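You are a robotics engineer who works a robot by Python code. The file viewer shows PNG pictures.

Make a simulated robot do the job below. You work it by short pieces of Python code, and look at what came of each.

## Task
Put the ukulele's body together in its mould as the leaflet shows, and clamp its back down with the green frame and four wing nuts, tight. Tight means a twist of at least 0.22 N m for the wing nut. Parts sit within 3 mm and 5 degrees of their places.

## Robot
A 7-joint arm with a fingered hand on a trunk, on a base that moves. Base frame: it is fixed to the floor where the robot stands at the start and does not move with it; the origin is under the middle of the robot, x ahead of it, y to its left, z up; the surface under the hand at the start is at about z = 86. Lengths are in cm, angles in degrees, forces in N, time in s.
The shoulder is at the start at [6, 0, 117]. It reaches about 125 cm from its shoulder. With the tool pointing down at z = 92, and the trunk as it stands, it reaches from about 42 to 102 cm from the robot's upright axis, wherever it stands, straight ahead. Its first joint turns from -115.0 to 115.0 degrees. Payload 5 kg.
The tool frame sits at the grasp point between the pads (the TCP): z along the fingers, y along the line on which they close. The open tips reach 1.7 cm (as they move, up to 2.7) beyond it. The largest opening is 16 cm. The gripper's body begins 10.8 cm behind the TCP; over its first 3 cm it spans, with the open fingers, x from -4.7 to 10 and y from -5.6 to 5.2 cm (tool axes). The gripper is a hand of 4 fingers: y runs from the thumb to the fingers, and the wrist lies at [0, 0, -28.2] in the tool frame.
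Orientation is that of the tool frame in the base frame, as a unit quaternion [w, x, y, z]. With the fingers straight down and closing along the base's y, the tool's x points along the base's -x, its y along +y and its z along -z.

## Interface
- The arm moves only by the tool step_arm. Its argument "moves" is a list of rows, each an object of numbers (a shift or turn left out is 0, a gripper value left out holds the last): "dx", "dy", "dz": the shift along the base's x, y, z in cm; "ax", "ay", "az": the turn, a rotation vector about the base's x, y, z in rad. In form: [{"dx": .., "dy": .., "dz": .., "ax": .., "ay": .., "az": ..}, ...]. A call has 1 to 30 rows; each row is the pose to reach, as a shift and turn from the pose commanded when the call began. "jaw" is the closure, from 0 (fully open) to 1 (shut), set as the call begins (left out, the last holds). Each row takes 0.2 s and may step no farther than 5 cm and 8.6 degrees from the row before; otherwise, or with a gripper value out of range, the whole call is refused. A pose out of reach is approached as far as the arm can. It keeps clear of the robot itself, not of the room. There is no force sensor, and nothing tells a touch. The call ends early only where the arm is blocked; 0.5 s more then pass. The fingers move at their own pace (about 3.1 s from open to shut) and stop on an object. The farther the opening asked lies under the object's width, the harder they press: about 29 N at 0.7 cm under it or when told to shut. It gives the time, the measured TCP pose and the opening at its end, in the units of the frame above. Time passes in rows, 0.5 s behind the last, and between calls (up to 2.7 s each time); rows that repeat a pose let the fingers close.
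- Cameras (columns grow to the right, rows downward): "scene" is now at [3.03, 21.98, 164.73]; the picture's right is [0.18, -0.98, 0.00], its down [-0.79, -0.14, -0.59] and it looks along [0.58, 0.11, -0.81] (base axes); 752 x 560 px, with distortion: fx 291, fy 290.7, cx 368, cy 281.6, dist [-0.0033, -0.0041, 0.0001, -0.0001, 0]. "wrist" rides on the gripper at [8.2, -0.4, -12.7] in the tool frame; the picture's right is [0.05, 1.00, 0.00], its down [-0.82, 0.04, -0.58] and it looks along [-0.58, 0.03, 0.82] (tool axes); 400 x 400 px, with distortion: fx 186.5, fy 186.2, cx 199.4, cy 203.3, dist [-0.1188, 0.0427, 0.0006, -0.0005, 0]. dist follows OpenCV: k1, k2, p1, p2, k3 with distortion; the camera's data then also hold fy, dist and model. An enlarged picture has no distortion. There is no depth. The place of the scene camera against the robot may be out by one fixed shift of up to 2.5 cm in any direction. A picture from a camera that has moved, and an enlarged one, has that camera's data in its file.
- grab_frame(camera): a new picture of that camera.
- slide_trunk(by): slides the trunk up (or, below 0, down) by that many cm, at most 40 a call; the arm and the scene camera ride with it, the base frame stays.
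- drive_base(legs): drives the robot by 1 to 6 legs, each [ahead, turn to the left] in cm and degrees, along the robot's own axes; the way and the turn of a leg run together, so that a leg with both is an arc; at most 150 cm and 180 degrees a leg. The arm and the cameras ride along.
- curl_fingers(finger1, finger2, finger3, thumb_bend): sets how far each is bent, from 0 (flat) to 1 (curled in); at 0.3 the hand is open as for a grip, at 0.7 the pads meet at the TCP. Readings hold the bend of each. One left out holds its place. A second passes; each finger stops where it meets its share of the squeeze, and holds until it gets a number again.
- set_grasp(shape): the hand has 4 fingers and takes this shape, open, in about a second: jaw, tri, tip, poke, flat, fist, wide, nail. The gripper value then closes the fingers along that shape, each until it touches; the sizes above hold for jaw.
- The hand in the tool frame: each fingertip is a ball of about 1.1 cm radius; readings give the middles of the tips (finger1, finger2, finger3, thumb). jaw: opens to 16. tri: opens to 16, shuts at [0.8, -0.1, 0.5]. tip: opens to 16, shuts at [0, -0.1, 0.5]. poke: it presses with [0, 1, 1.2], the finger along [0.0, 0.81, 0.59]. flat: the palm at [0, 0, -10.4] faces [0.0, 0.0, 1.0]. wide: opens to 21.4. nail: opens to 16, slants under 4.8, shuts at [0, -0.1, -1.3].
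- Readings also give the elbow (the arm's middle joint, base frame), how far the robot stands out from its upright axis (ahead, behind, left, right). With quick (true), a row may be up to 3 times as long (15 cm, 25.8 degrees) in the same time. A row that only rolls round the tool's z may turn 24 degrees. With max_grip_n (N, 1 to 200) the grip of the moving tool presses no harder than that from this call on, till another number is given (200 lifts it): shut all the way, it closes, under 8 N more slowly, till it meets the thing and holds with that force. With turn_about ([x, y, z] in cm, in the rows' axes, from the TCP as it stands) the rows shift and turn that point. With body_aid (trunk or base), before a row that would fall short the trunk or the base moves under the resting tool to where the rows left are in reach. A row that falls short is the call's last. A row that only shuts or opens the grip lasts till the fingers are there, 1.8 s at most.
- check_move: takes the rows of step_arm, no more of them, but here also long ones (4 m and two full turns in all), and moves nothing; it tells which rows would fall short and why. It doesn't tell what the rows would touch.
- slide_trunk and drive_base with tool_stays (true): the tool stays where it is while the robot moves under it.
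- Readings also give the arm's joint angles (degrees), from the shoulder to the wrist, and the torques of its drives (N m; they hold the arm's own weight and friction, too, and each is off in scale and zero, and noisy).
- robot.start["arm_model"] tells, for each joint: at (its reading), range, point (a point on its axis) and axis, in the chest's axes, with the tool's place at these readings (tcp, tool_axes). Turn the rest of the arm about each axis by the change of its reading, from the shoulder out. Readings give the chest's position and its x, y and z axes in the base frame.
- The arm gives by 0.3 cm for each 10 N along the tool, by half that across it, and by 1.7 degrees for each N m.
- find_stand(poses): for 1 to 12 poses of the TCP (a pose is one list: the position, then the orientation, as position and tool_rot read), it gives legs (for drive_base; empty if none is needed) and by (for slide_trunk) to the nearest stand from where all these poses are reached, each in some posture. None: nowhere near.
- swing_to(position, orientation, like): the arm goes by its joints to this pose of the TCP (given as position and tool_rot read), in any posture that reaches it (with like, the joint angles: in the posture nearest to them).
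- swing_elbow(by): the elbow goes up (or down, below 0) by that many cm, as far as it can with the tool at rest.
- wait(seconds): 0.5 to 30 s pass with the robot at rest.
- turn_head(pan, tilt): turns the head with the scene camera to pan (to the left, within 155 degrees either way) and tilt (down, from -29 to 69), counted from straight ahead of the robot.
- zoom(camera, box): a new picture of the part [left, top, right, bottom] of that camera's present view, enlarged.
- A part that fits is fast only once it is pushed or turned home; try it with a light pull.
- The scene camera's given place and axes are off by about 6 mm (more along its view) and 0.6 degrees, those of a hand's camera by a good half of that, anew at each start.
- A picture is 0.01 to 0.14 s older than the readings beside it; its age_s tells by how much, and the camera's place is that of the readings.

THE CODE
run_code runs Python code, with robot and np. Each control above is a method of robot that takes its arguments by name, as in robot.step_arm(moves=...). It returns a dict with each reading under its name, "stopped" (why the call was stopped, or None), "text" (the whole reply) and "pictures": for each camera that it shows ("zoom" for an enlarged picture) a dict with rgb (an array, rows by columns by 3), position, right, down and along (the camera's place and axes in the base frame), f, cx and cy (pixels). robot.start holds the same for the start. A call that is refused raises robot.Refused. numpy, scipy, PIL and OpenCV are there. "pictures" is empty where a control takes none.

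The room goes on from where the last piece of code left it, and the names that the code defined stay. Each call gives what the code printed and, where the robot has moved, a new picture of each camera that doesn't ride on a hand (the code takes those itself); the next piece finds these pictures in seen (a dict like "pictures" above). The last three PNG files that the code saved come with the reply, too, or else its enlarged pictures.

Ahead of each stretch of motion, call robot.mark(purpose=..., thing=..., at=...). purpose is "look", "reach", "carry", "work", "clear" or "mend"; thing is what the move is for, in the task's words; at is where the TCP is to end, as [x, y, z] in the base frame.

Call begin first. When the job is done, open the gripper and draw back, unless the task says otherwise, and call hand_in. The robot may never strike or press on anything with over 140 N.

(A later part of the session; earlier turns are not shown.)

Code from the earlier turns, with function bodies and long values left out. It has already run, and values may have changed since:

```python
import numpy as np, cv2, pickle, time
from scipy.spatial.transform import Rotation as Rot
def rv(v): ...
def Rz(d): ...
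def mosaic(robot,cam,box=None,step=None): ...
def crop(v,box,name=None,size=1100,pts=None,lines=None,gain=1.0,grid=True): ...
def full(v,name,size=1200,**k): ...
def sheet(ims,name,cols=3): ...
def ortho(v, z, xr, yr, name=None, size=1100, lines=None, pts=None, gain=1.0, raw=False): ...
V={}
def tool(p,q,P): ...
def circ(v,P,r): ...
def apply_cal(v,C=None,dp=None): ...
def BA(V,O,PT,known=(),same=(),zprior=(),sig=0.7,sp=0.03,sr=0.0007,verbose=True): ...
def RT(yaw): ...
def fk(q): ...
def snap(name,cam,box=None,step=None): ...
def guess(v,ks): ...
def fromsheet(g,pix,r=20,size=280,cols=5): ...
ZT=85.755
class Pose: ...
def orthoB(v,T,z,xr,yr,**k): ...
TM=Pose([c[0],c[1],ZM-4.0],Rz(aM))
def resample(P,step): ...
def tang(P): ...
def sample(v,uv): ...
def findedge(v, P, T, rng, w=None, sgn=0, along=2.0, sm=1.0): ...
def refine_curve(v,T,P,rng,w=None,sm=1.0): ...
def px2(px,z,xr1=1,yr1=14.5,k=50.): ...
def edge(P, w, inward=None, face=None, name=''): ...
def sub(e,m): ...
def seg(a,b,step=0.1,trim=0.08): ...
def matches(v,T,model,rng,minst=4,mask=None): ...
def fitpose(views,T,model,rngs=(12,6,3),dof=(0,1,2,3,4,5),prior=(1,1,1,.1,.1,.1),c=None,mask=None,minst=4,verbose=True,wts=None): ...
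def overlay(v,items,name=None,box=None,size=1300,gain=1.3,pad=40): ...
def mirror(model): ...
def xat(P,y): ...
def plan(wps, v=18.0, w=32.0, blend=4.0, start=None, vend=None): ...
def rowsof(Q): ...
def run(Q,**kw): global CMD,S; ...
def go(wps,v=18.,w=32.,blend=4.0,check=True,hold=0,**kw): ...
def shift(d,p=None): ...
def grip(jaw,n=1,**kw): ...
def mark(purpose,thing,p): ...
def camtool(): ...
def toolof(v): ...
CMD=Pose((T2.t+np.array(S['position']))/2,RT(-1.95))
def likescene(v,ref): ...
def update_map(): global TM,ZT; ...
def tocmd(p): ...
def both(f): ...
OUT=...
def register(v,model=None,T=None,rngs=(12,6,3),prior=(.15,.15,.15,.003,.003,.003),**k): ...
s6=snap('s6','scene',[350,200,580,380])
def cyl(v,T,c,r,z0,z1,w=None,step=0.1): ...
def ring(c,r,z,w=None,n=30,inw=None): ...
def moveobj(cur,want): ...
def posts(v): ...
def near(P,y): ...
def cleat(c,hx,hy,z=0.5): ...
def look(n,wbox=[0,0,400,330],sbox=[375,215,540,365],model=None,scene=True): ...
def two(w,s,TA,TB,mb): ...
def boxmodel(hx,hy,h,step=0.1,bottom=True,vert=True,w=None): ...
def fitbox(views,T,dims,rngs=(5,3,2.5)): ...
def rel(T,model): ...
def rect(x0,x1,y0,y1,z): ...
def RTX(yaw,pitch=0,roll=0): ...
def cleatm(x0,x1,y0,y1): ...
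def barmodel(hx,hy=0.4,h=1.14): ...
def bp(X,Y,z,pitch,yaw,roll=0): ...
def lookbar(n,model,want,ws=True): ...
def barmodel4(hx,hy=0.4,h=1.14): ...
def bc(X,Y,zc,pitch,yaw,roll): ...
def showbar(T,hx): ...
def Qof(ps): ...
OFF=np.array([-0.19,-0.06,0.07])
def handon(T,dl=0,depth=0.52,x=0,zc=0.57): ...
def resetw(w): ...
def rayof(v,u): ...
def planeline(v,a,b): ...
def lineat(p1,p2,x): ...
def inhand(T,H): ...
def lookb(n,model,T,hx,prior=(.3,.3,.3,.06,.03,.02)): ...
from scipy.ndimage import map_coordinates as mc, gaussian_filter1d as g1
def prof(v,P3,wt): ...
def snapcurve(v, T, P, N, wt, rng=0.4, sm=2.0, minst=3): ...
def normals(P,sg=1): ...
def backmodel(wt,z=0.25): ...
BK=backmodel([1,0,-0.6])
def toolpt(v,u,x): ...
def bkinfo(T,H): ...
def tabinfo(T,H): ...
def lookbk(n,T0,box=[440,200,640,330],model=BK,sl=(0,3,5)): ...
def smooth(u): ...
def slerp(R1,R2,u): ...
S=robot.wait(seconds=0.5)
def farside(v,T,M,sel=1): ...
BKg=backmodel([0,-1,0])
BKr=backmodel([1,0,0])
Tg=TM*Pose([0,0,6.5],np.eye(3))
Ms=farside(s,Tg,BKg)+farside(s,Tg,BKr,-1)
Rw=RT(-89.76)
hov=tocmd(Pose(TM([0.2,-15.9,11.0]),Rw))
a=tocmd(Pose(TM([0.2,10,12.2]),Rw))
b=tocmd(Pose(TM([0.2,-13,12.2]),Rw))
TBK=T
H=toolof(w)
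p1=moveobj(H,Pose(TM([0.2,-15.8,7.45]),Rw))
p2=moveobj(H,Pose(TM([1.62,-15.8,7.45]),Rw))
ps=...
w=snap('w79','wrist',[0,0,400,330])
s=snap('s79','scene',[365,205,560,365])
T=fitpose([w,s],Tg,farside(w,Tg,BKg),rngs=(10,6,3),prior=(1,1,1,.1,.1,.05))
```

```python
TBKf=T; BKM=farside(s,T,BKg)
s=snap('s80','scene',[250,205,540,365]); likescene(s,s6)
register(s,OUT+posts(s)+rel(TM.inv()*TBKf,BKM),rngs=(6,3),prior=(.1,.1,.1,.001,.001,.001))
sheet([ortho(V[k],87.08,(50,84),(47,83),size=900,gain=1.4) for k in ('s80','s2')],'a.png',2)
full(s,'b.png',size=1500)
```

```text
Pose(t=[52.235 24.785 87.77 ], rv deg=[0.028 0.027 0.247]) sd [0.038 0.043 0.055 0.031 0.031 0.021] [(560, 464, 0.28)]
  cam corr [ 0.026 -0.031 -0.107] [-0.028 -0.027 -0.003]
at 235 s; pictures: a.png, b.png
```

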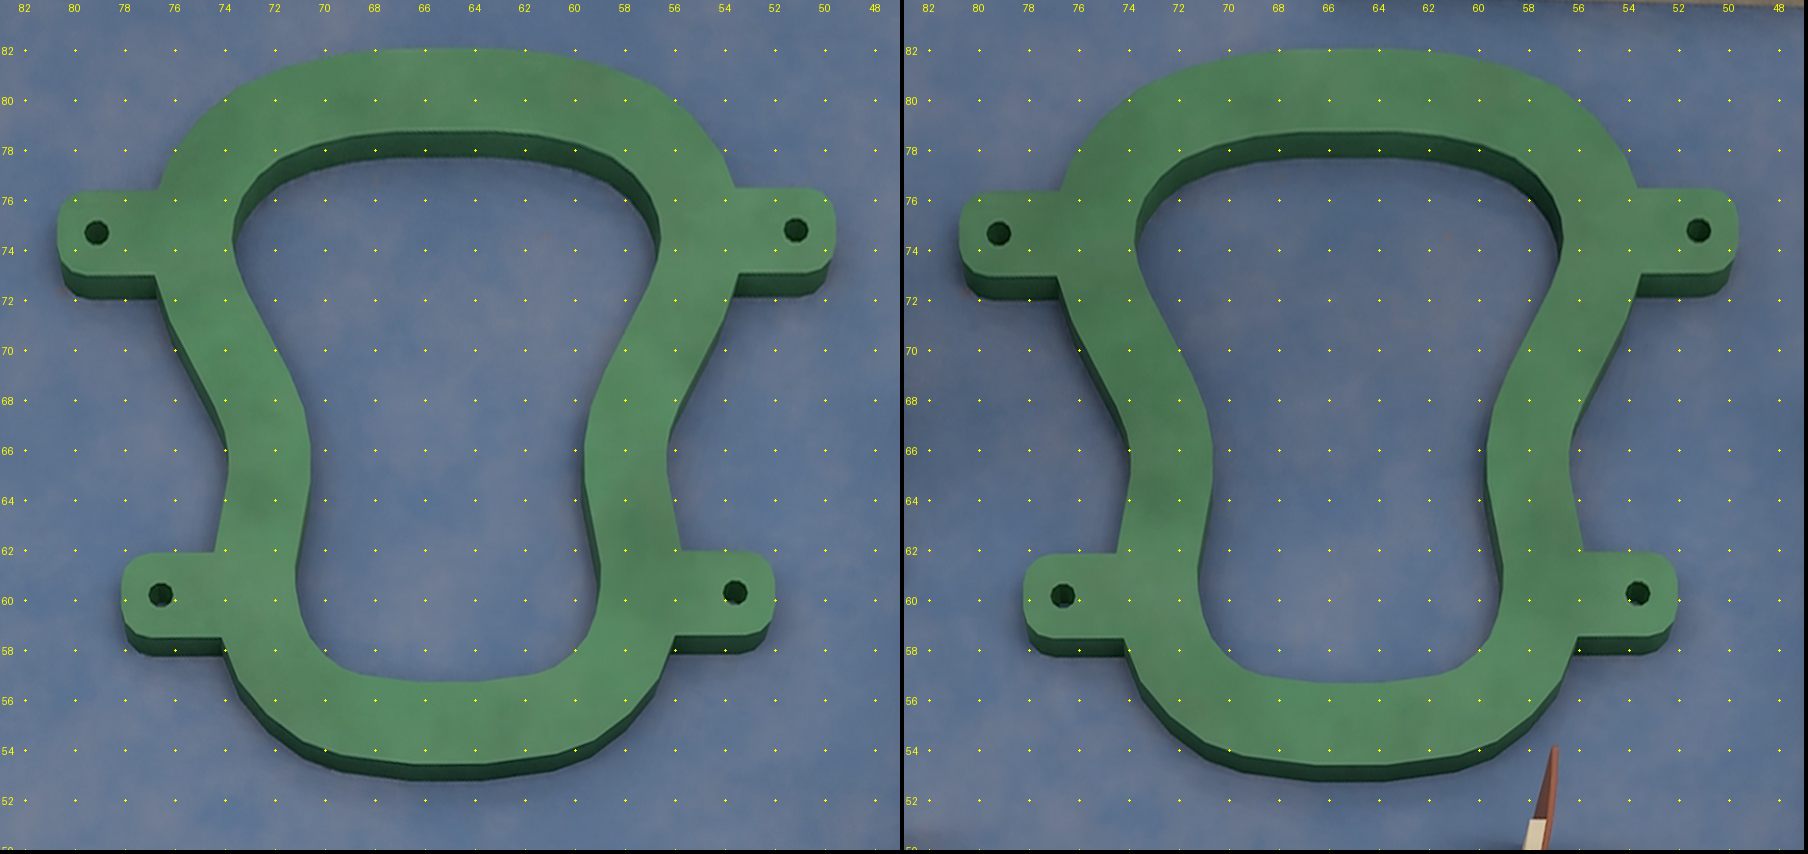

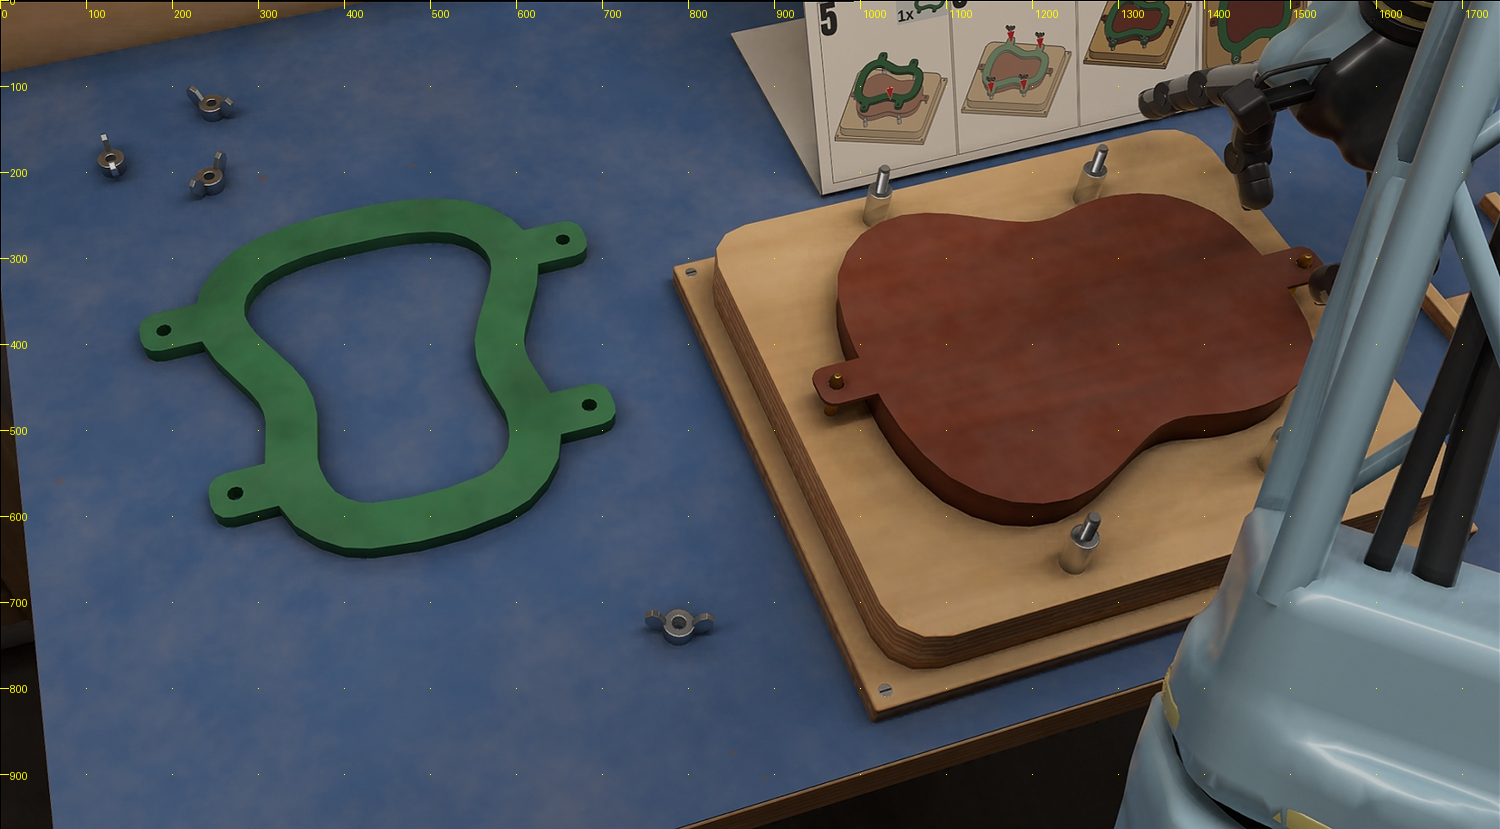

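```python
FH=1.18
TF=Pose([67.735,65.19,ZT],Rz(-89.77))
def pl(a): a=np.array(a,float); return resample(np.c_[a,np.full(len(a),FH)],0.2)
o1=pl([(0,14.35),(3.5,14.2),(6.3,13.65),(8.3,12.9),(9.9,11.7),(11.0,10.1),(11.5,9.0)])
o2=pl([(11.6,5.0),(11.05,3.4),(10,1.3),(9.05,-0.6),(8.75,-1.8),(8.75,-2.8),(9.1,-4.6),(9.25,-5.5)])
o3=pl([(8.95,-9.5),(8.5,-10.8),(7.4,-12.3),(5.9,-13.4),(4,-14),(1.5,-14.25),(0,-14.3)])
i1=pl([(0,11.05),(3,10.9),(5.3,10.45),(6.8,9.7),(7.8,8.7),(8.4,7.5),(8.55,6.6),(8.35,5.6),(7.8,4.3),(6.7,2.2),(5.85,0.3),(5.5,-1.4),(5.5,-2.9),(5.8,-4.9),(6.1,-6.7),(5.95,-8.3),(5.4,-9.5),(4.3,-10.4),(2.5,-10.85),(0,-11)])
tabs=[pl([(12,8.7),(14.6,8.7)]),pl([(15.6,7.7),(15.6,6.3)]),pl([(14.6,5.3),(12,5.3)]),pl([(9.6,-5.78),(12.1,-5.78)]),pl([(13.1,-6.8),(13.1,-8.2)]),pl([(12.1,-9.18),(9.5,-9.18)])]
WG=[-0.3,1,-0.5]
curves=[(o1,-1),(o2,-1),(o3,-1),(i1,1)]+[(t,-1) for t in tabs]
def mkF(curves,wt=WG):
    M=[]
    for P_,sg in curves:
        for m in (1,-1):
            Pp=P_*[m,1,1]; M.append(edge(Pp,wt,-normals(Pp,sg*m)))
    return M
for it in range(2):
    TF=fitpose([s],TF,mkF(curves),rngs=(5,3),dof=(0,1,5),prior=(1,1,1,.1,.1,.1))
    new=[]
    for P_,sg in curves:
        ds=[]
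        for m in (1,-1):
            Pp=P_*[m,1,1]; d,st=snapcurve(s,TF,Pp,normals(Pp,sg*m),WG,rng=0.3,sm=4); ds.append(d)
        print(np.round([np.mean(ds),np.std(ds[0]-ds[1])],3),end=' ')
        new.append((P_+normals(P_,sg)*g1(np.mean(ds,0),1.0,mode='nearest')[:,None],sg))
    curves=new; print()
FM=mkF(curves); overlay(s,[(TF,FM)],'a.png')
import cv2
K=20; im=np.zeros((32*K,34*K),np.uint8); f2=lambda P_:np.round((P_[:,:2]+[17,16])*K).astype(np.int32)
oh=np.r_[curves[0][0],[[15.6,8.7,0],[15.6,5.3,0]],curves[1][0],[[13.1,-5.78,0],[13.1,-9.18,0]],curves[2][0]]
cv2.fillPoly(im,[f2(np.r_[oh,(oh*[-1,1,1])[::-1]])],1); ih=curves[3][0]; cv2.fillPoly(im,[f2(np.r_[ih,(ih*[-1,1,1])[::-1]])],0)
yy,xx=np.nonzero(im); print('area',len(yy)/K/K,'com',xx.mean()/K-17,yy.mean()/K-16)
for P_,sg in (curves[1],curves[3]):
    N=normals(P_,sg); m=(P_[:,1]<1.5)&(P_[:,1]>-3.2)
    print(np.c_[P_[m,:2],np.degrees(np.arctan(N[m,1]/N[m,0]))][::2].round(2).tolist())
```

```text
Pose(t=[67.764 65.126 85.901], rv deg=[  0.      0.    -89.769]) sd [0.005 0.005 0.    0.    0.    0.033] [(844, 715, 0.44)]
[-0.022  0.012] [-0.004  0.005] [-0.027  0.006] [-0.037  0.009] [-0.017  0.007] [-0.037  0.007] [-0.002  0.007] [-0.033  0.008] [-0.036  0.004] [0.008 0.004] 
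Pose(t=[67.765 65.127 85.901], rv deg=[  0.     0.   -89.76]) sd [0.004 0.004 0.    0.    0.    0.027] [(844, 844, 0.05)]
[-0.001  0.012] [0.    0.005] [0.001 0.006] [-0.     0.008] [-0.001  0.007] [0.001 0.007] [0.001 0.007] [-0.     0.008] [0.001 0.004] [0.001 0.004] 
area 312.115 com 0.00030117104272520123 0.49660381590118874
[[9.99, 1.37, -27.69], [9.81, 1.02, -27.3], [9.63, 0.66, -27.47], [9.44, 0.31, -27.44], [9.27, -0.05, -22.78], [9.13, -0.42, -22.66], [8.98, -0.79, -18.14], [8.87, -1.18, -11.34], [8.81, -1.57, -9.82], [8.77, -1.96, -1.12], [8.76, -2.36, 0.58], [8.78, -2.76, 7.35], [8.86, -3.14, 10.25]]
[[6.32, 1.39, -25.12], [6.17, 1.03, -21.72], [6.02, 0.65, -21.63], [5.86, 0.29, -21.52], [5.74, -0.09, -15.35], [5.66, -0.48, -10.04], [5.59, -0.88, -10.14], [5.52, -1.27, -10.36], [5.47, -1.67, -1.94], [5.47, -2.07, 1.07], [5.48, -2.47, 0.57], [5.48, -2.87, 2.5]]
at 235 s; pictures: a.png
```

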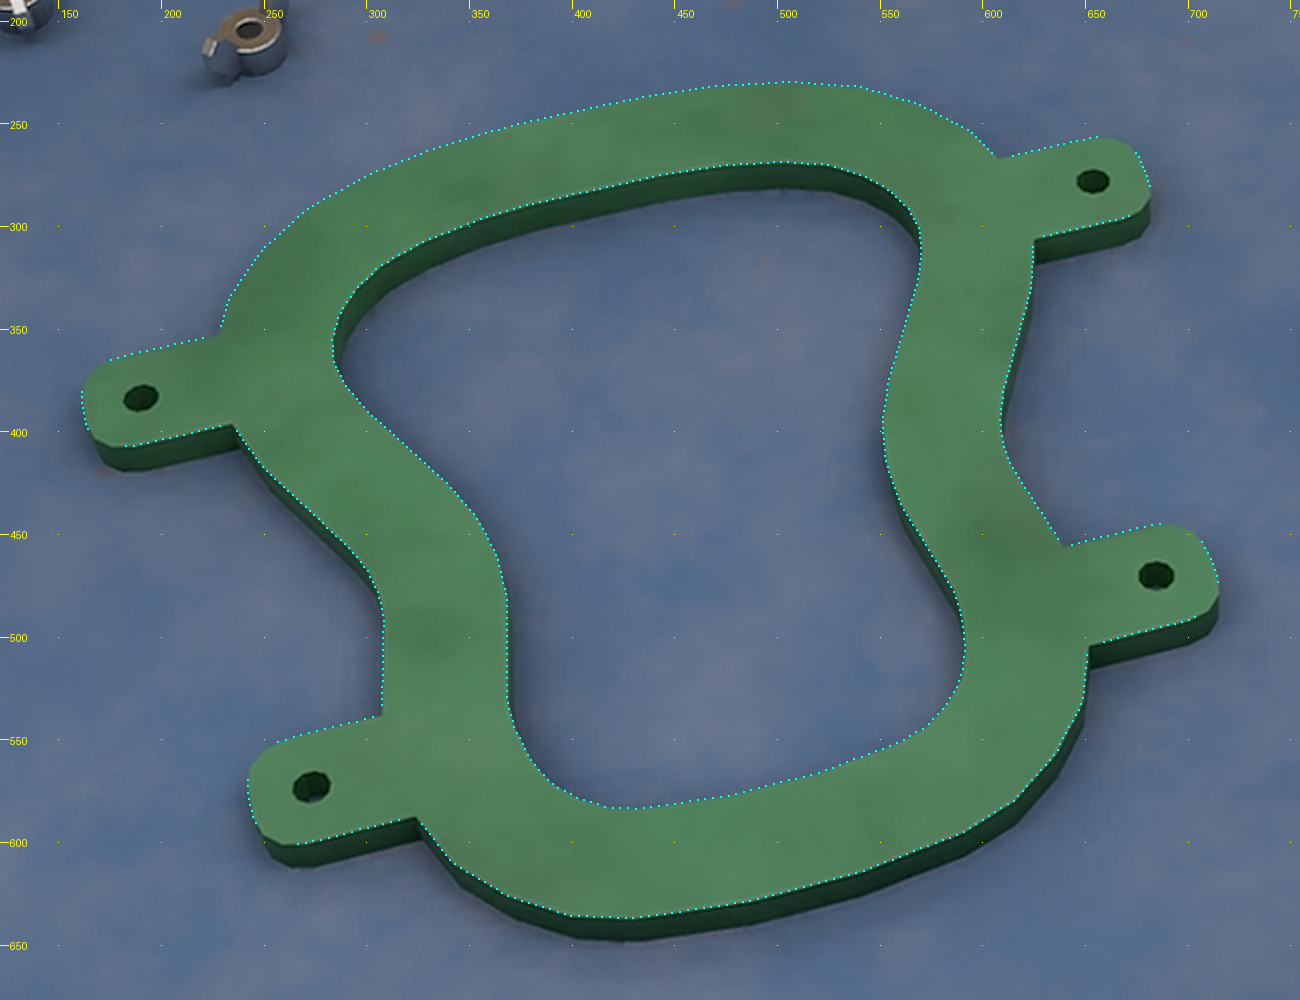

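```python
print([ (e['P'][0].round(1).tolist(),e['P'][-1].round(1).tolist()) for e in OUT])
def fgrasp(TF,h=0.55,roll=-3):
    yw=np.degrees(np.arctan2(TF.R[1,0],TF.R[0,0]))-100
    R=RTX(yw,0,roll); return Pose(TF([7.25,-0.97,h])-R@[0,-0.2,0],R)
G=fgrasp(TF); g=tocmd(G); hov=Pose(g.t+[0,0,4.0],g.R)
a=Pose(CMD.t+[-0.5,0.3,3],CMD.R); b=Pose([55,16,101.5],RT(-100)); c=Pose([g.t[0]-0.5,g.t[1]-1,99.5],g.R)
mark('clear','back',a); mark('reach','green frame',hov)
go([a,b,c,hov],v=24,w=40,blend=4,jaw=0.72,hold=1); print(S['fingertips'])
w=snap('w81','wrist',[0,0,400,330]); resetw(w); H=toolof(w)
T=fitpose([w],TF,FM,rngs=(16,8,3),prior=(.3,.3,.3,.005,.005,.01)); print(H.inv()(T([7.25,-0.97,0])))
overlay(w,[(T,FM)],'a.png',box=[0,0,2100,1740])
```

```text
[([-16.2, -14.9, 4.0], [-16.2, 14.9, 4.0]), ([16.2, -14.9, 4.0], [16.2, 14.9, 4.0]), ([-12.9, 18.4, 4.0], [12.9, 18.4, 4.0]), ([-12.9, -18.5, 4.0], [12.9, -18.5, 4.0]), ([-17.5, -19.4, 0.0], [-17.5, 19.4, 0.0]), ([-16.9, 19.9, 0.0], [16.9, 19.9, 0.0])]
t 238.6 rows 19 cmd [66.981 57.736 90.391] read-cmd [-0.171  0.004 -0.031] [-0.097  0.097  0.002] gap 4.34 q [-28.8, 39.0, -26.1, 111.0, 22.7, 36.1, 86.9] 
[[2.94, 12.54, -1.46], [0.05, 3.27, -1.2], [-3.02, 12.5, -1.53], [0.02, -3.51, -1.38]]
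Pose(t=[67.585 65.243 86.067], rv deg=[  0.13   -0.065 -89.62 ]) sd [0.002 0.003 0.004 0.038 0.031 0.019] [(491, 488, 0.11)]
[-0.135 -0.507  4.347]
at 239 s; pictures: scene, a.png
```

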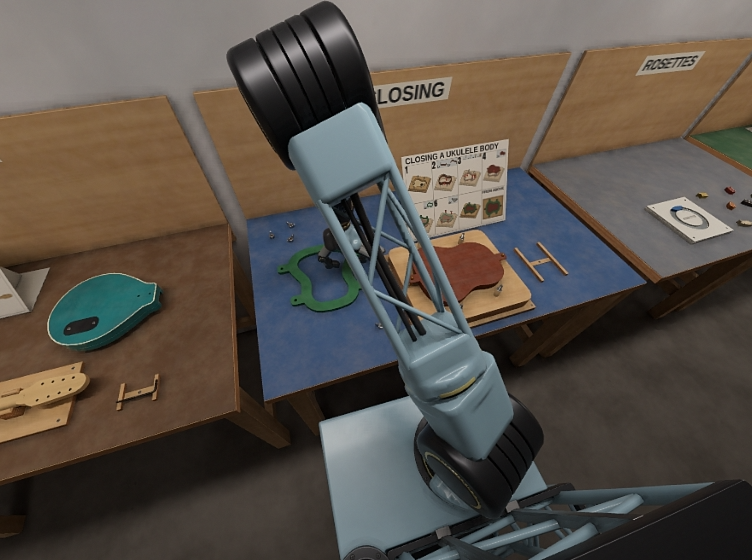

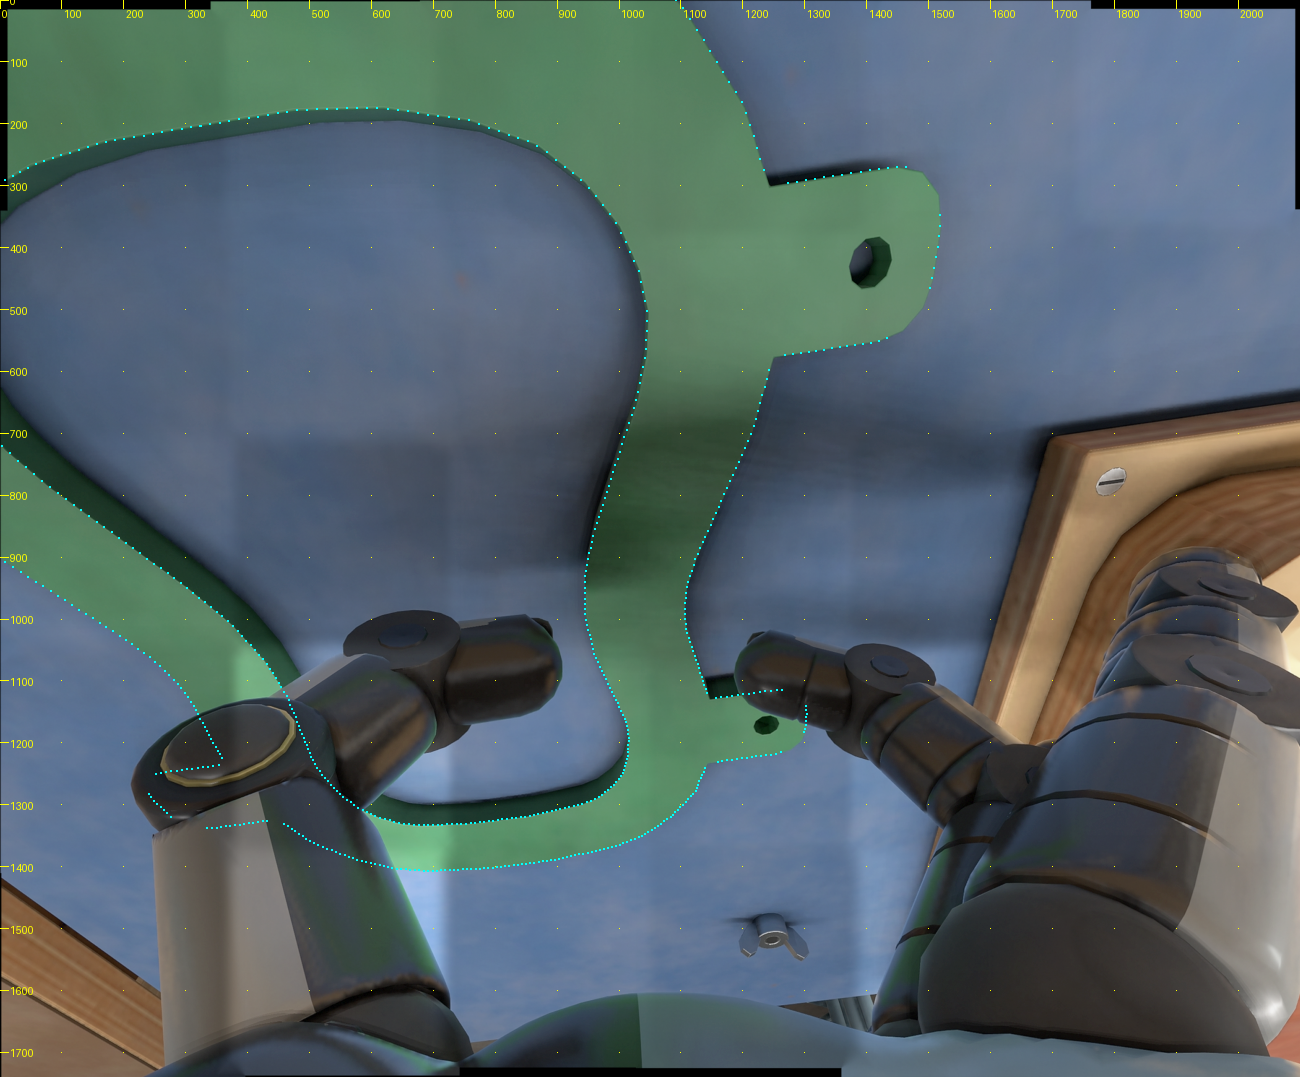

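```python
Tl=Pose(T.t,Rz(np.degrees(np.arctan2(T.R[1,0],T.R[0,0]))))
G=fgrasp(Tl,0.55,-4); g=moveobj(H,G); mark('reach','green frame',g)
go([g],v=5)
grip(1.0,10,max_grip_n=200)
w=snap('w82','wrist',[0,0,400,330]); resetw(w); H=toolof(w)
def frinfo(T,H): print('band in tool',H.inv()(T([7.25,-0.97,0])).round(2),'tips in frame',(T.inv()*H)(np.array(S['fingertips'])).round(2).tolist(),'slopes X,Y',np.degrees(np.arcsin(T.R[2,:2])).round(2), 'rel',np.degrees(Rot.from_matrix(T.R.T@H.R@RT(-100).T).as_rotvec()).round(2))
T=fitpose([w],Tl,FM,rngs=(20,10,5,3),prior=(.3,.3,.3,.01,.01,.02)); frinfo(T,H)
overlay(w,[(T,FM)],'a.png',box=[600,750,1500,1350],gain=1.8)
```

```text
t 240.3 rows 7 cmd [66.858 57.833 86.593] read-cmd [0.052 0.007 0.077] [ 0.25  -0.199 -0.015] gap 4.34 q [-28.0, 42.2, -24.6, 111.3, 24.1, 32.5, 86.1] 
t 244.0 rows 10 cmd [66.858 57.833 86.593] read-cmd [ 0.012 -0.063  0.187] [ 0.364 -0.216 -0.243] gap 2.12 q [-28.0, 42.1, -24.6, 111.3, 24.2, 32.5, 86.2] 
tips [[3.02, 10.1, 0.2], [-0.05, 2.0, -1.06], [-2.98, 10.25, 0.14], [-0.07, -2.75, -1.41]] bend [0.22, 0.7, 0.21, 0.53]
Pose(t=[67.658 65.356 85.862], rv deg=[ -0.247  -0.008 -89.318]) sd [0.003 0.003 0.003 0.024 0.028 0.017] [(442, 436, 0.14)]
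band in tool [-0.01 -0.4   0.83] tips in frame [[18.06, 0.11, 1.29], [9.48, -1.43, 2.04], [17.12, -5.81, 1.34], [4.79, -0.59, 2.09]] slopes X,Y [ 0.16 -0.15] rel [-0.4  -3.55 -0.43]
at 244 s; pictures: scene, a.png
```

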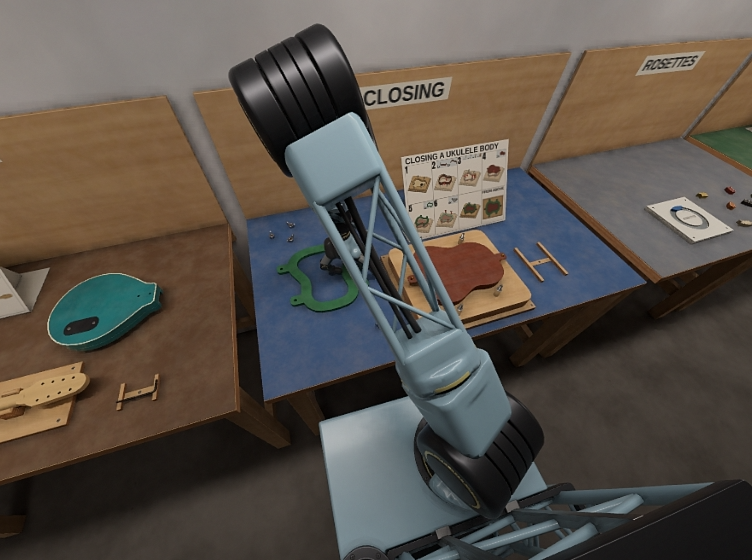

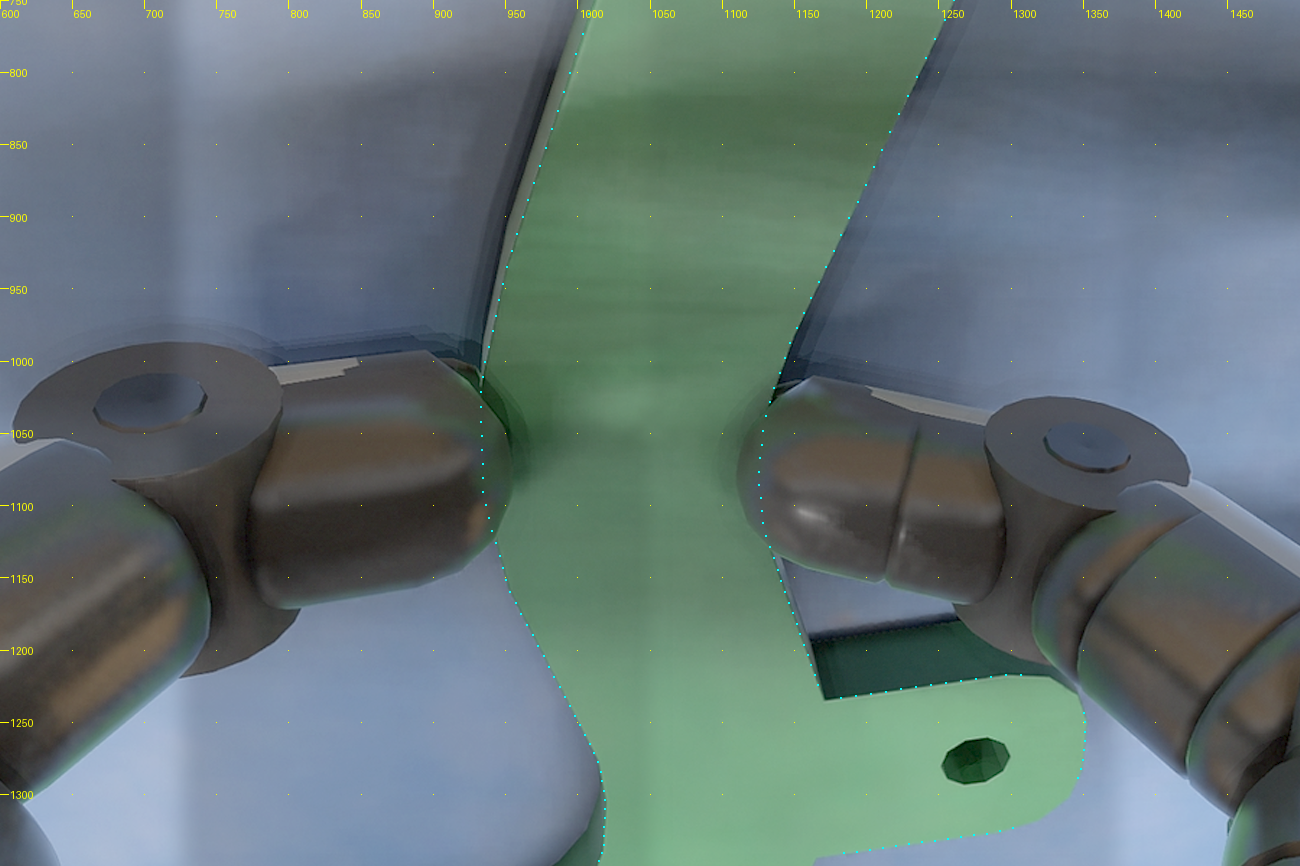

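```python
TH=H.inv()*T
mark('carry','green frame',shift([0,0,2]))
run(Qof([shift([0,0,z]) for z in (0.2,0.5,1.0,1.6,2.0)])); print(S['fingertips'],S['joint torques'])
def lookfr(n,TH,sl=(0,2,5)):
    w=snap('w%d'%n,'wrist',[0,0,400,330]); resetw(w); H=toolof(w); best=None
    for a in sl:
        for dz in (0,-0.4):
            Tg=H*TH*Pose([7.25,-1,dz],np.eye(3))*Pose([0,0,0],rv([0,-np.radians(a),0]))*Pose([-7.25,1,0],np.eye(3))
            Tt=fitpose([w],Tg,FM,rngs=(30,16,8,3),prior=(1,1,1,.1,.1,.05),verbose=False)
            m=matches(w,Tt,FM,2); k=len(m[0]) if m is not None else 0
            if best is None or k>best[0]: best=(k,Tt)
    T=fitpose([w],best[1],FM,rngs=(4,3),prior=(1,1,1,.1,.1,.05)); frinfo(T,H)
    overlay(w,[(T,FM)],'a.png',box=[0,0,2100,1740],size=1100)
    return w,T,H
w,T,H=lookfr(83,TH)
```

```text
t 245.4 rows 5 cmd [66.858 57.833 88.593] read-cmd [-0.238  0.087 -0.093] [ 0.012 -0.298 -0.125] gap 1.82 q [-29.1, 40.4, -25.8, 111.5, 23.2, 34.0, 87.0] 
[[3.01, 9.44, 0.41], [0.0, 1.87, -1.1], [-3.03, 9.51, 0.37], [0.02, -2.8, -1.08]] [-1.1, -36.01, -5.26, -8.99, -0.37, 0.27, 0.04]
Pose(t=[67.525 65.459 87.08 ], rv deg=[ -3.703  -3.17  -89.075]) sd [0.002 0.003 0.003 0.024 0.027 0.017] [(440, 433, 0.12)]
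band in tool [ 0.   -0.46  0.93] tips in frame [[17.53, 0.17, 0.43], [9.55, -1.39, 2.01], [16.5, -5.78, 0.49], [4.97, -0.52, 2.03]] slopes X,Y [ 4.38 -0.37] rel [-0.16  0.5  -0.56]
at 245 s; pictures: scene, a.png
```

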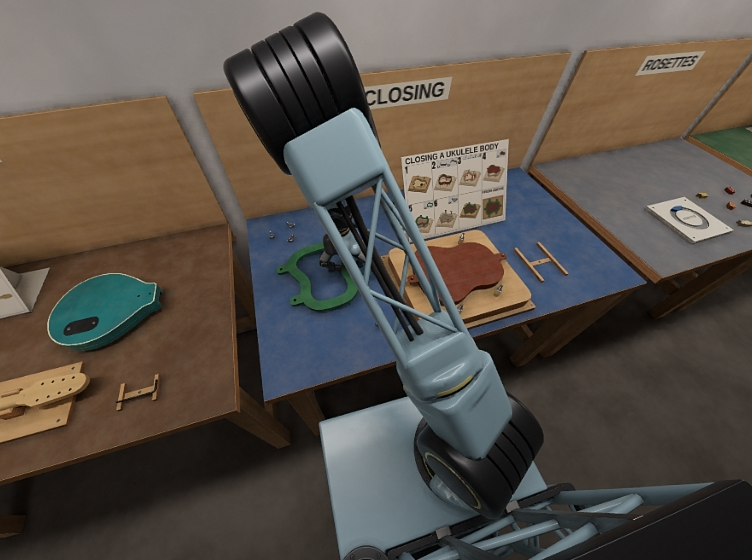

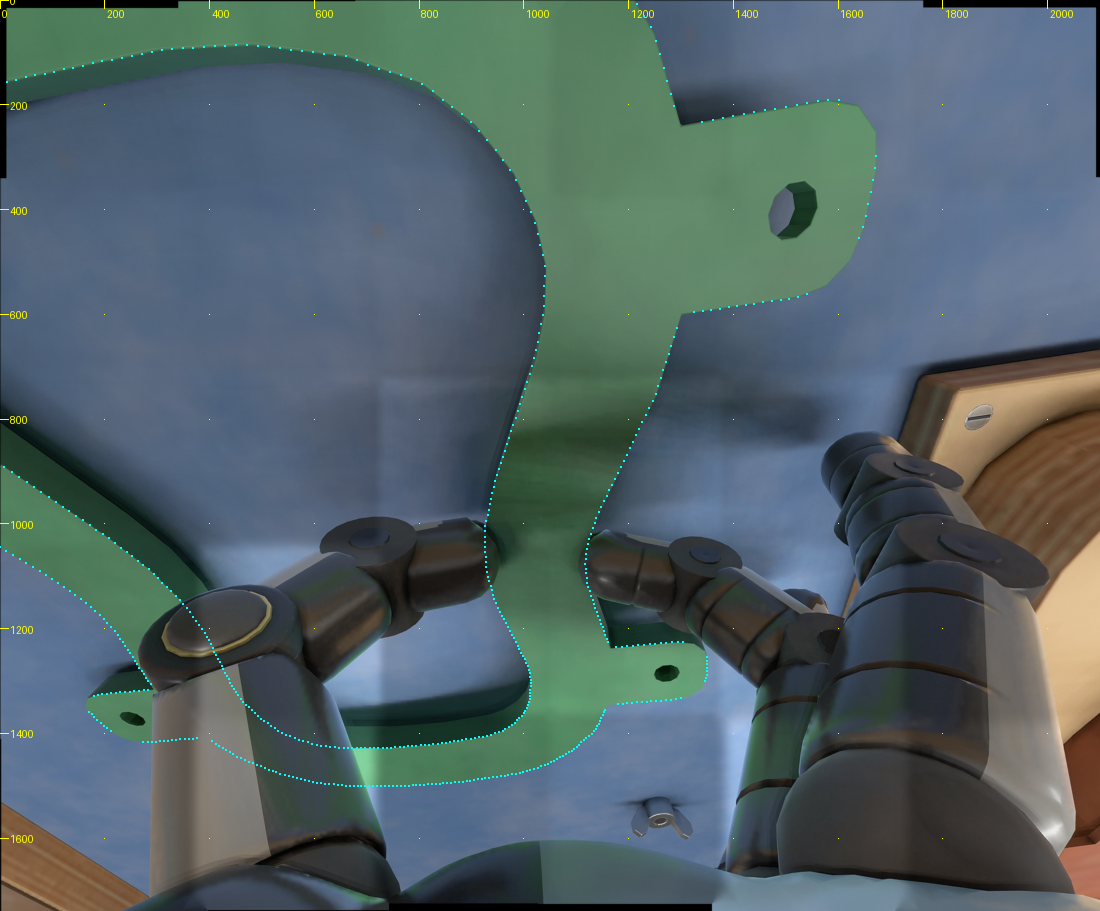

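```python
TH=H.inv()*T
def rolled(p,deg,dz): 
    R=p.R@rv([np.radians(deg),0,0]); c=p([0,-0.4,0.3]); return Pose(c-R@[0,-0.4,0.3]+[0,0,dz],R)
run(Qof([rolled(CMD,7*u,1.2*u) for u in (0.15,0.35,0.6,0.85,1)])); print(S['fingertips'],S['joint torques'])
w,T,H=lookfr(84,TH,sl=(0,3,6,9)); print(T([[-15.6,7,0],[-13,-7.5,0],[15.6,7,0]])[:,2]-ZT)
```

```text
t 246.9 rows 5 cmd [66.852 57.796 89.745] read-cmd [-0.052 -0.086 -0.055] [ 0.049 -0.049 -0.138] gap 1.81 q [-21.8, 37.5, -20.3, 112.7, 27.9, 33.8, 79.8] 
[[3.01, 9.44, 0.41], [-0.02, 1.77, -1.32], [-3.03, 9.51, 0.37], [-0.01, -2.87, -1.05]] [-2.18, -35.93, -1.74, -9.04, 0.2, 0.32, 0.08]
Pose(t=[67.615 65.474 88.368], rv deg=[ -3.595  -2.577 -88.988]) sd [0.002 0.002 0.003 0.024 0.026 0.016] [(464, 458, 0.12)]
band in tool [-0.   -0.48  0.92] tips in frame [[17.54, 0.16, -0.71], [9.71, -1.45, 1.95], [16.5, -5.79, -0.68], [5.15, -0.58, 2.25]] slopes X,Y [ 3.93 -0.68] rel [ 1.27  6.96 -0.66]
[1.314 1.665 3.454]
at 247 s; pictures: scene, a.png
```

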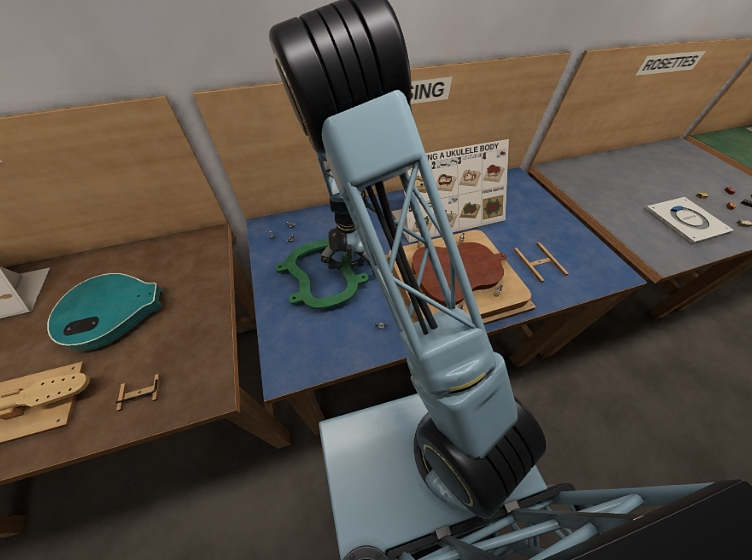

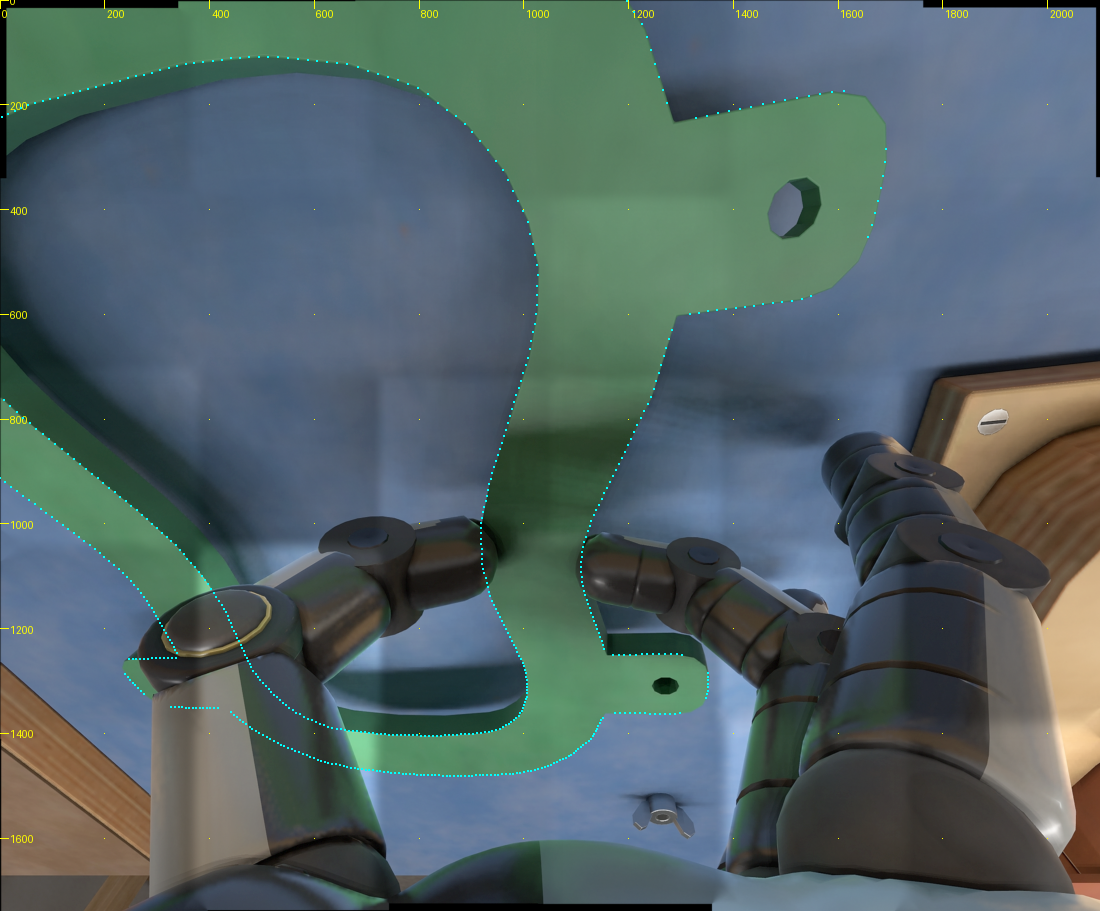

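```python
TH=H.inv()*T; wa=w
S=robot.wait(seconds=1.5)
w,T,H=lookfr(85,TH,sl=(0,2))
sheet([crop(v,[780,950,1300,1200],size=1000,gain=2.0) for v in (V['w82'],V['w83'],wa,w)],'b.png',2)
```

```text
Pose(t=[67.618 65.481 88.461], rv deg=[ -2.804  -2.052 -89.054]) sd [0.002 0.003 0.003 0.024 0.027 0.016] [(462, 454, 0.12)]
band in tool [-0.   -0.47  0.94] tips in frame [[17.55, 0.15, -0.55], [9.73, -1.44, 1.82], [16.5, -5.79, -0.51], [5.12, -0.58, 2.24]] slopes X,Y [ 3.09 -0.5 ] rel [ 1.1   6.12 -0.67]
at 248 s; pictures: scene, a.png
```

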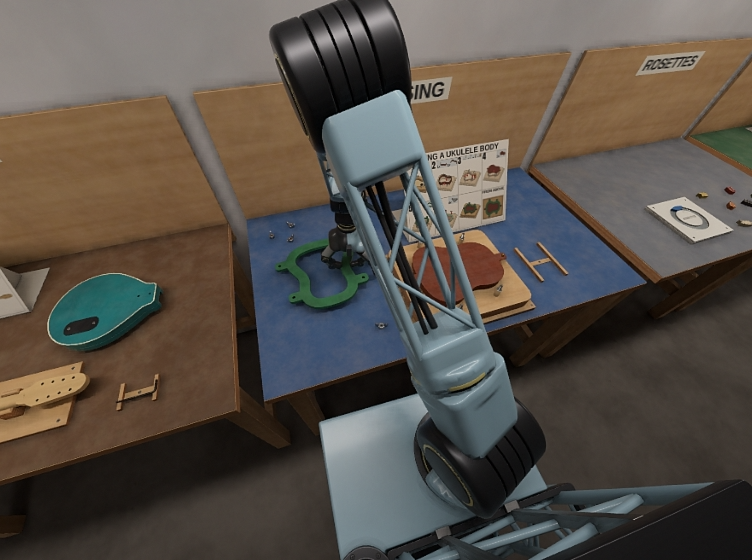

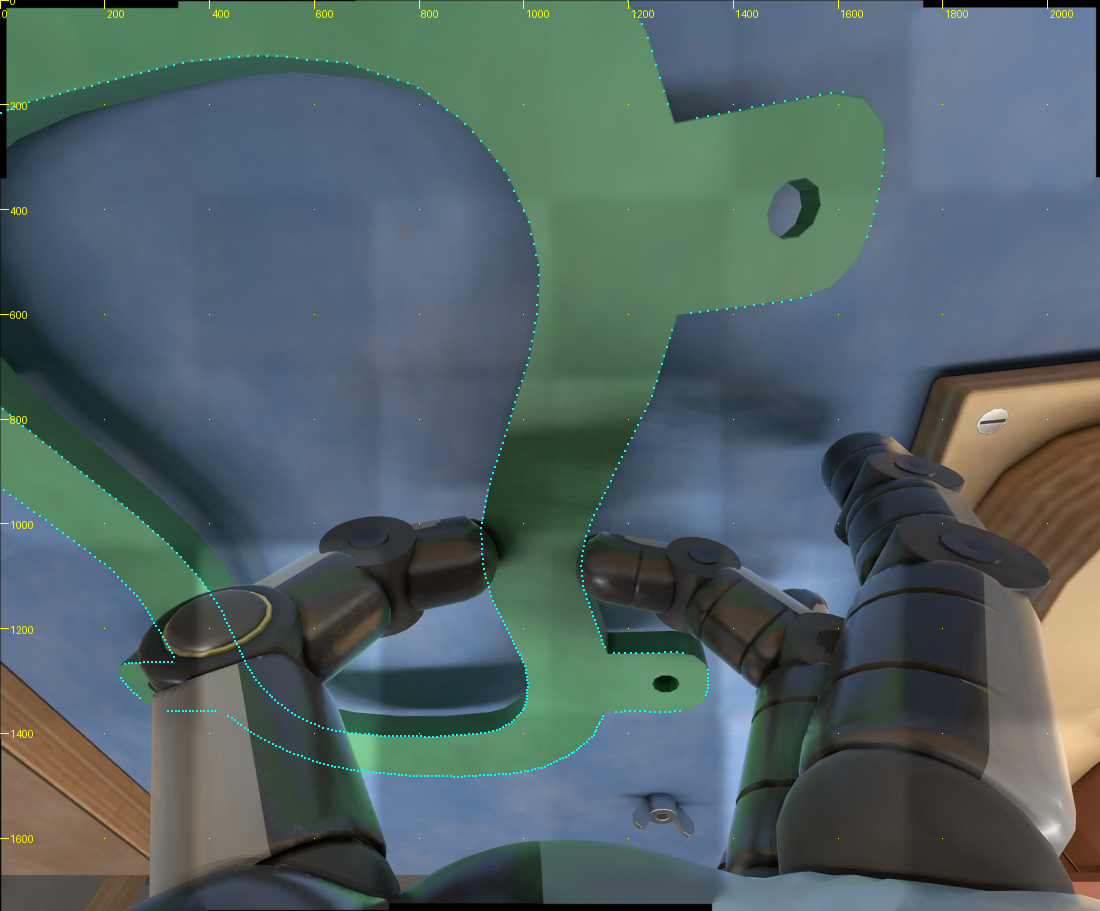

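```python
TH=H.inv()*T
HB=T.inv()*Pose(H.t-OFF,H.R)
Tc=CMD*HB.inv()
want=TM*Pose([0,0,10.3],np.eye(3)); y0=np.degrees(np.arctan2(Tc.R[1,0],Tc.R[0,0]))
ps=[]
for u in np.linspace(0,1,27)[1:]:
    a=smooth((u-0.16)/0.80); up=smooth(u/0.36); dn=smooth((u-0.75)/0.25)
    t=Tc.t+(want.t-Tc.t)*a; t[2]=Tc.t[2]+(99.8-Tc.t[2])*up+(want.t[2]-99.8)*dn
    R=Rz((0.244-y0)*a)@slerp(Tc.R,Rz(y0),up)
    ps.append(Pose(t,R)*HB)
Q=Qof(ps); print(np.linalg.norm(np.diff(Q[:,:3],axis=0),axis=1).max(),np.degrees(np.linalg.norm(np.diff(Q[:,3:],axis=0),axis=1)).max())
allp=np.concatenate([e['P'] for e in FM])*[1,1,0]; allp=np.r_[allp,[[17.5,0.15,-1.7],[16.5,-5.8,-1.7]]]
lo=[]
for p in ps:
    pts=TM.inv()((p*HB.inv())(allp)); m=(abs(pts[:,0])<15.5)&(abs(pts[:,1])<19.5); lo.append(round(pts[m,2].min(),1) if m.any() else None)
print(lo)
c=robot.check_move(moves=rowsof(Q))['text']; print(c); assert c.startswith('every row')
assert min(x for x in lo if x)>9.5
mark('carry','green frame',ps[-1]); run(Q); print(S['fingertips'])
def lookfm(n,TH,sl=(0,2,5)):
    w=snap('w%d'%n,'wrist',[0,0,400,330]); resetw(w); s=snap('s%d'%n,'scene',[365,205,560,365]); likescene(s,s6)
    register(s,OUT+posts(s),rngs=(6,3),prior=(.1,.1,.1,.001,.001,.001))
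    H=toolof(w); best=None
    for a in sl:
        Tg=H*TH*Pose([7.25,-1,0],np.eye(3))*Pose([0,0,0],rv([0,-np.radians(a),0]))*Pose([-7.25,1,0],np.eye(3))
        Tt=fitpose([w],Tg,FM2,rngs=(30,16,8,3),prior=(1,1,1,.1,.1,.05),verbose=False)
        m=matches(w,Tt,FM2,2); k=len(m[0]) if m is not None else 0
        if best is None or k>best[0]: best=(k,Tt)
    T=fitpose([w],best[1],FM2,rngs=(4,3),prior=(1,1,1,.1,.1,.05)); frinfo(T,H)
    return w,s,T,H
FM2=mkF(curves,[-0.6,1,-0.3])
w,s,T,H=lookfm(86,TH)
overlay(w,[(T,FM),(TM,OUT+posts(w))],'a.png',box=[0,0,2100,1740]); overlay(s,[(T,FM),(TM,OUT+posts(s))],'b.png')
```

```text
2.472959540401335 6.427082219119379
[None, None, None, None, None, None, None, None, np.float64(10.3), np.float64(10.4), np.float64(10.4), np.float64(10.4), np.float64(10.4), np.float64(10.4), np.float64(12.1), np.float64(12.1), np.float64(12.1), np.float64(12.1), np.float64(12.1), np.float64(12.1), np.float64(11.9), np.float64(11.5), np.float64(11.1), np.float64(10.7), np.float64(10.4), np.float64(10.3)]
every row is in reach
fingertips at the last pose, as now bent (base frame): [[69.6, 25.1, 97.5], [61.9, 23.5, 99.9], [68.6, 19.2, 97.5], [57.2, 24.3, 100.3]]
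t 254.0 rows 26 cmd [60.049 23.865 98.826] read-cmd [-0.169  0.015  0.034] [-0.128  0.223 -0.131] gap 1.57 q [16.9, 31.2, -10.5, 106.2, 4.4, 49.1, -20.6] 
[[3.01, 9.44, 0.41], [-0.05, 2.07, -0.92], [-3.03, 9.51, 0.37], [-0.07, -2.55, -1.41]]
Pose(t=[52.238 24.77  87.818], rv deg=[0.034 0.021 0.239]) sd [0.045 0.048 0.057 0.034 0.033 0.025] [(380, 316, 0.37)]
  cam corr [ 0.024 -0.015 -0.156] [-0.034 -0.022  0.005]
Pose(t=[52.283 24.913 98.364], rv deg=[1.146 2.609 0.731]) sd [0.004 0.005 0.015 0.111 0.088 0.045] [(170, 126, 0.52)]
band in tool [ 0.16 -0.22  0.91] tips in frame [[17.29, -0.06, -0.13], [9.57, -1.62, 1.69], [16.19, -6.0, -0.02], [5.07, -0.74, 2.46]] slopes X,Y [-2.6   1.16] rel [-0.07  3.61 -1.26]
at 254 s; pictures: scene, a.png, b.png
```

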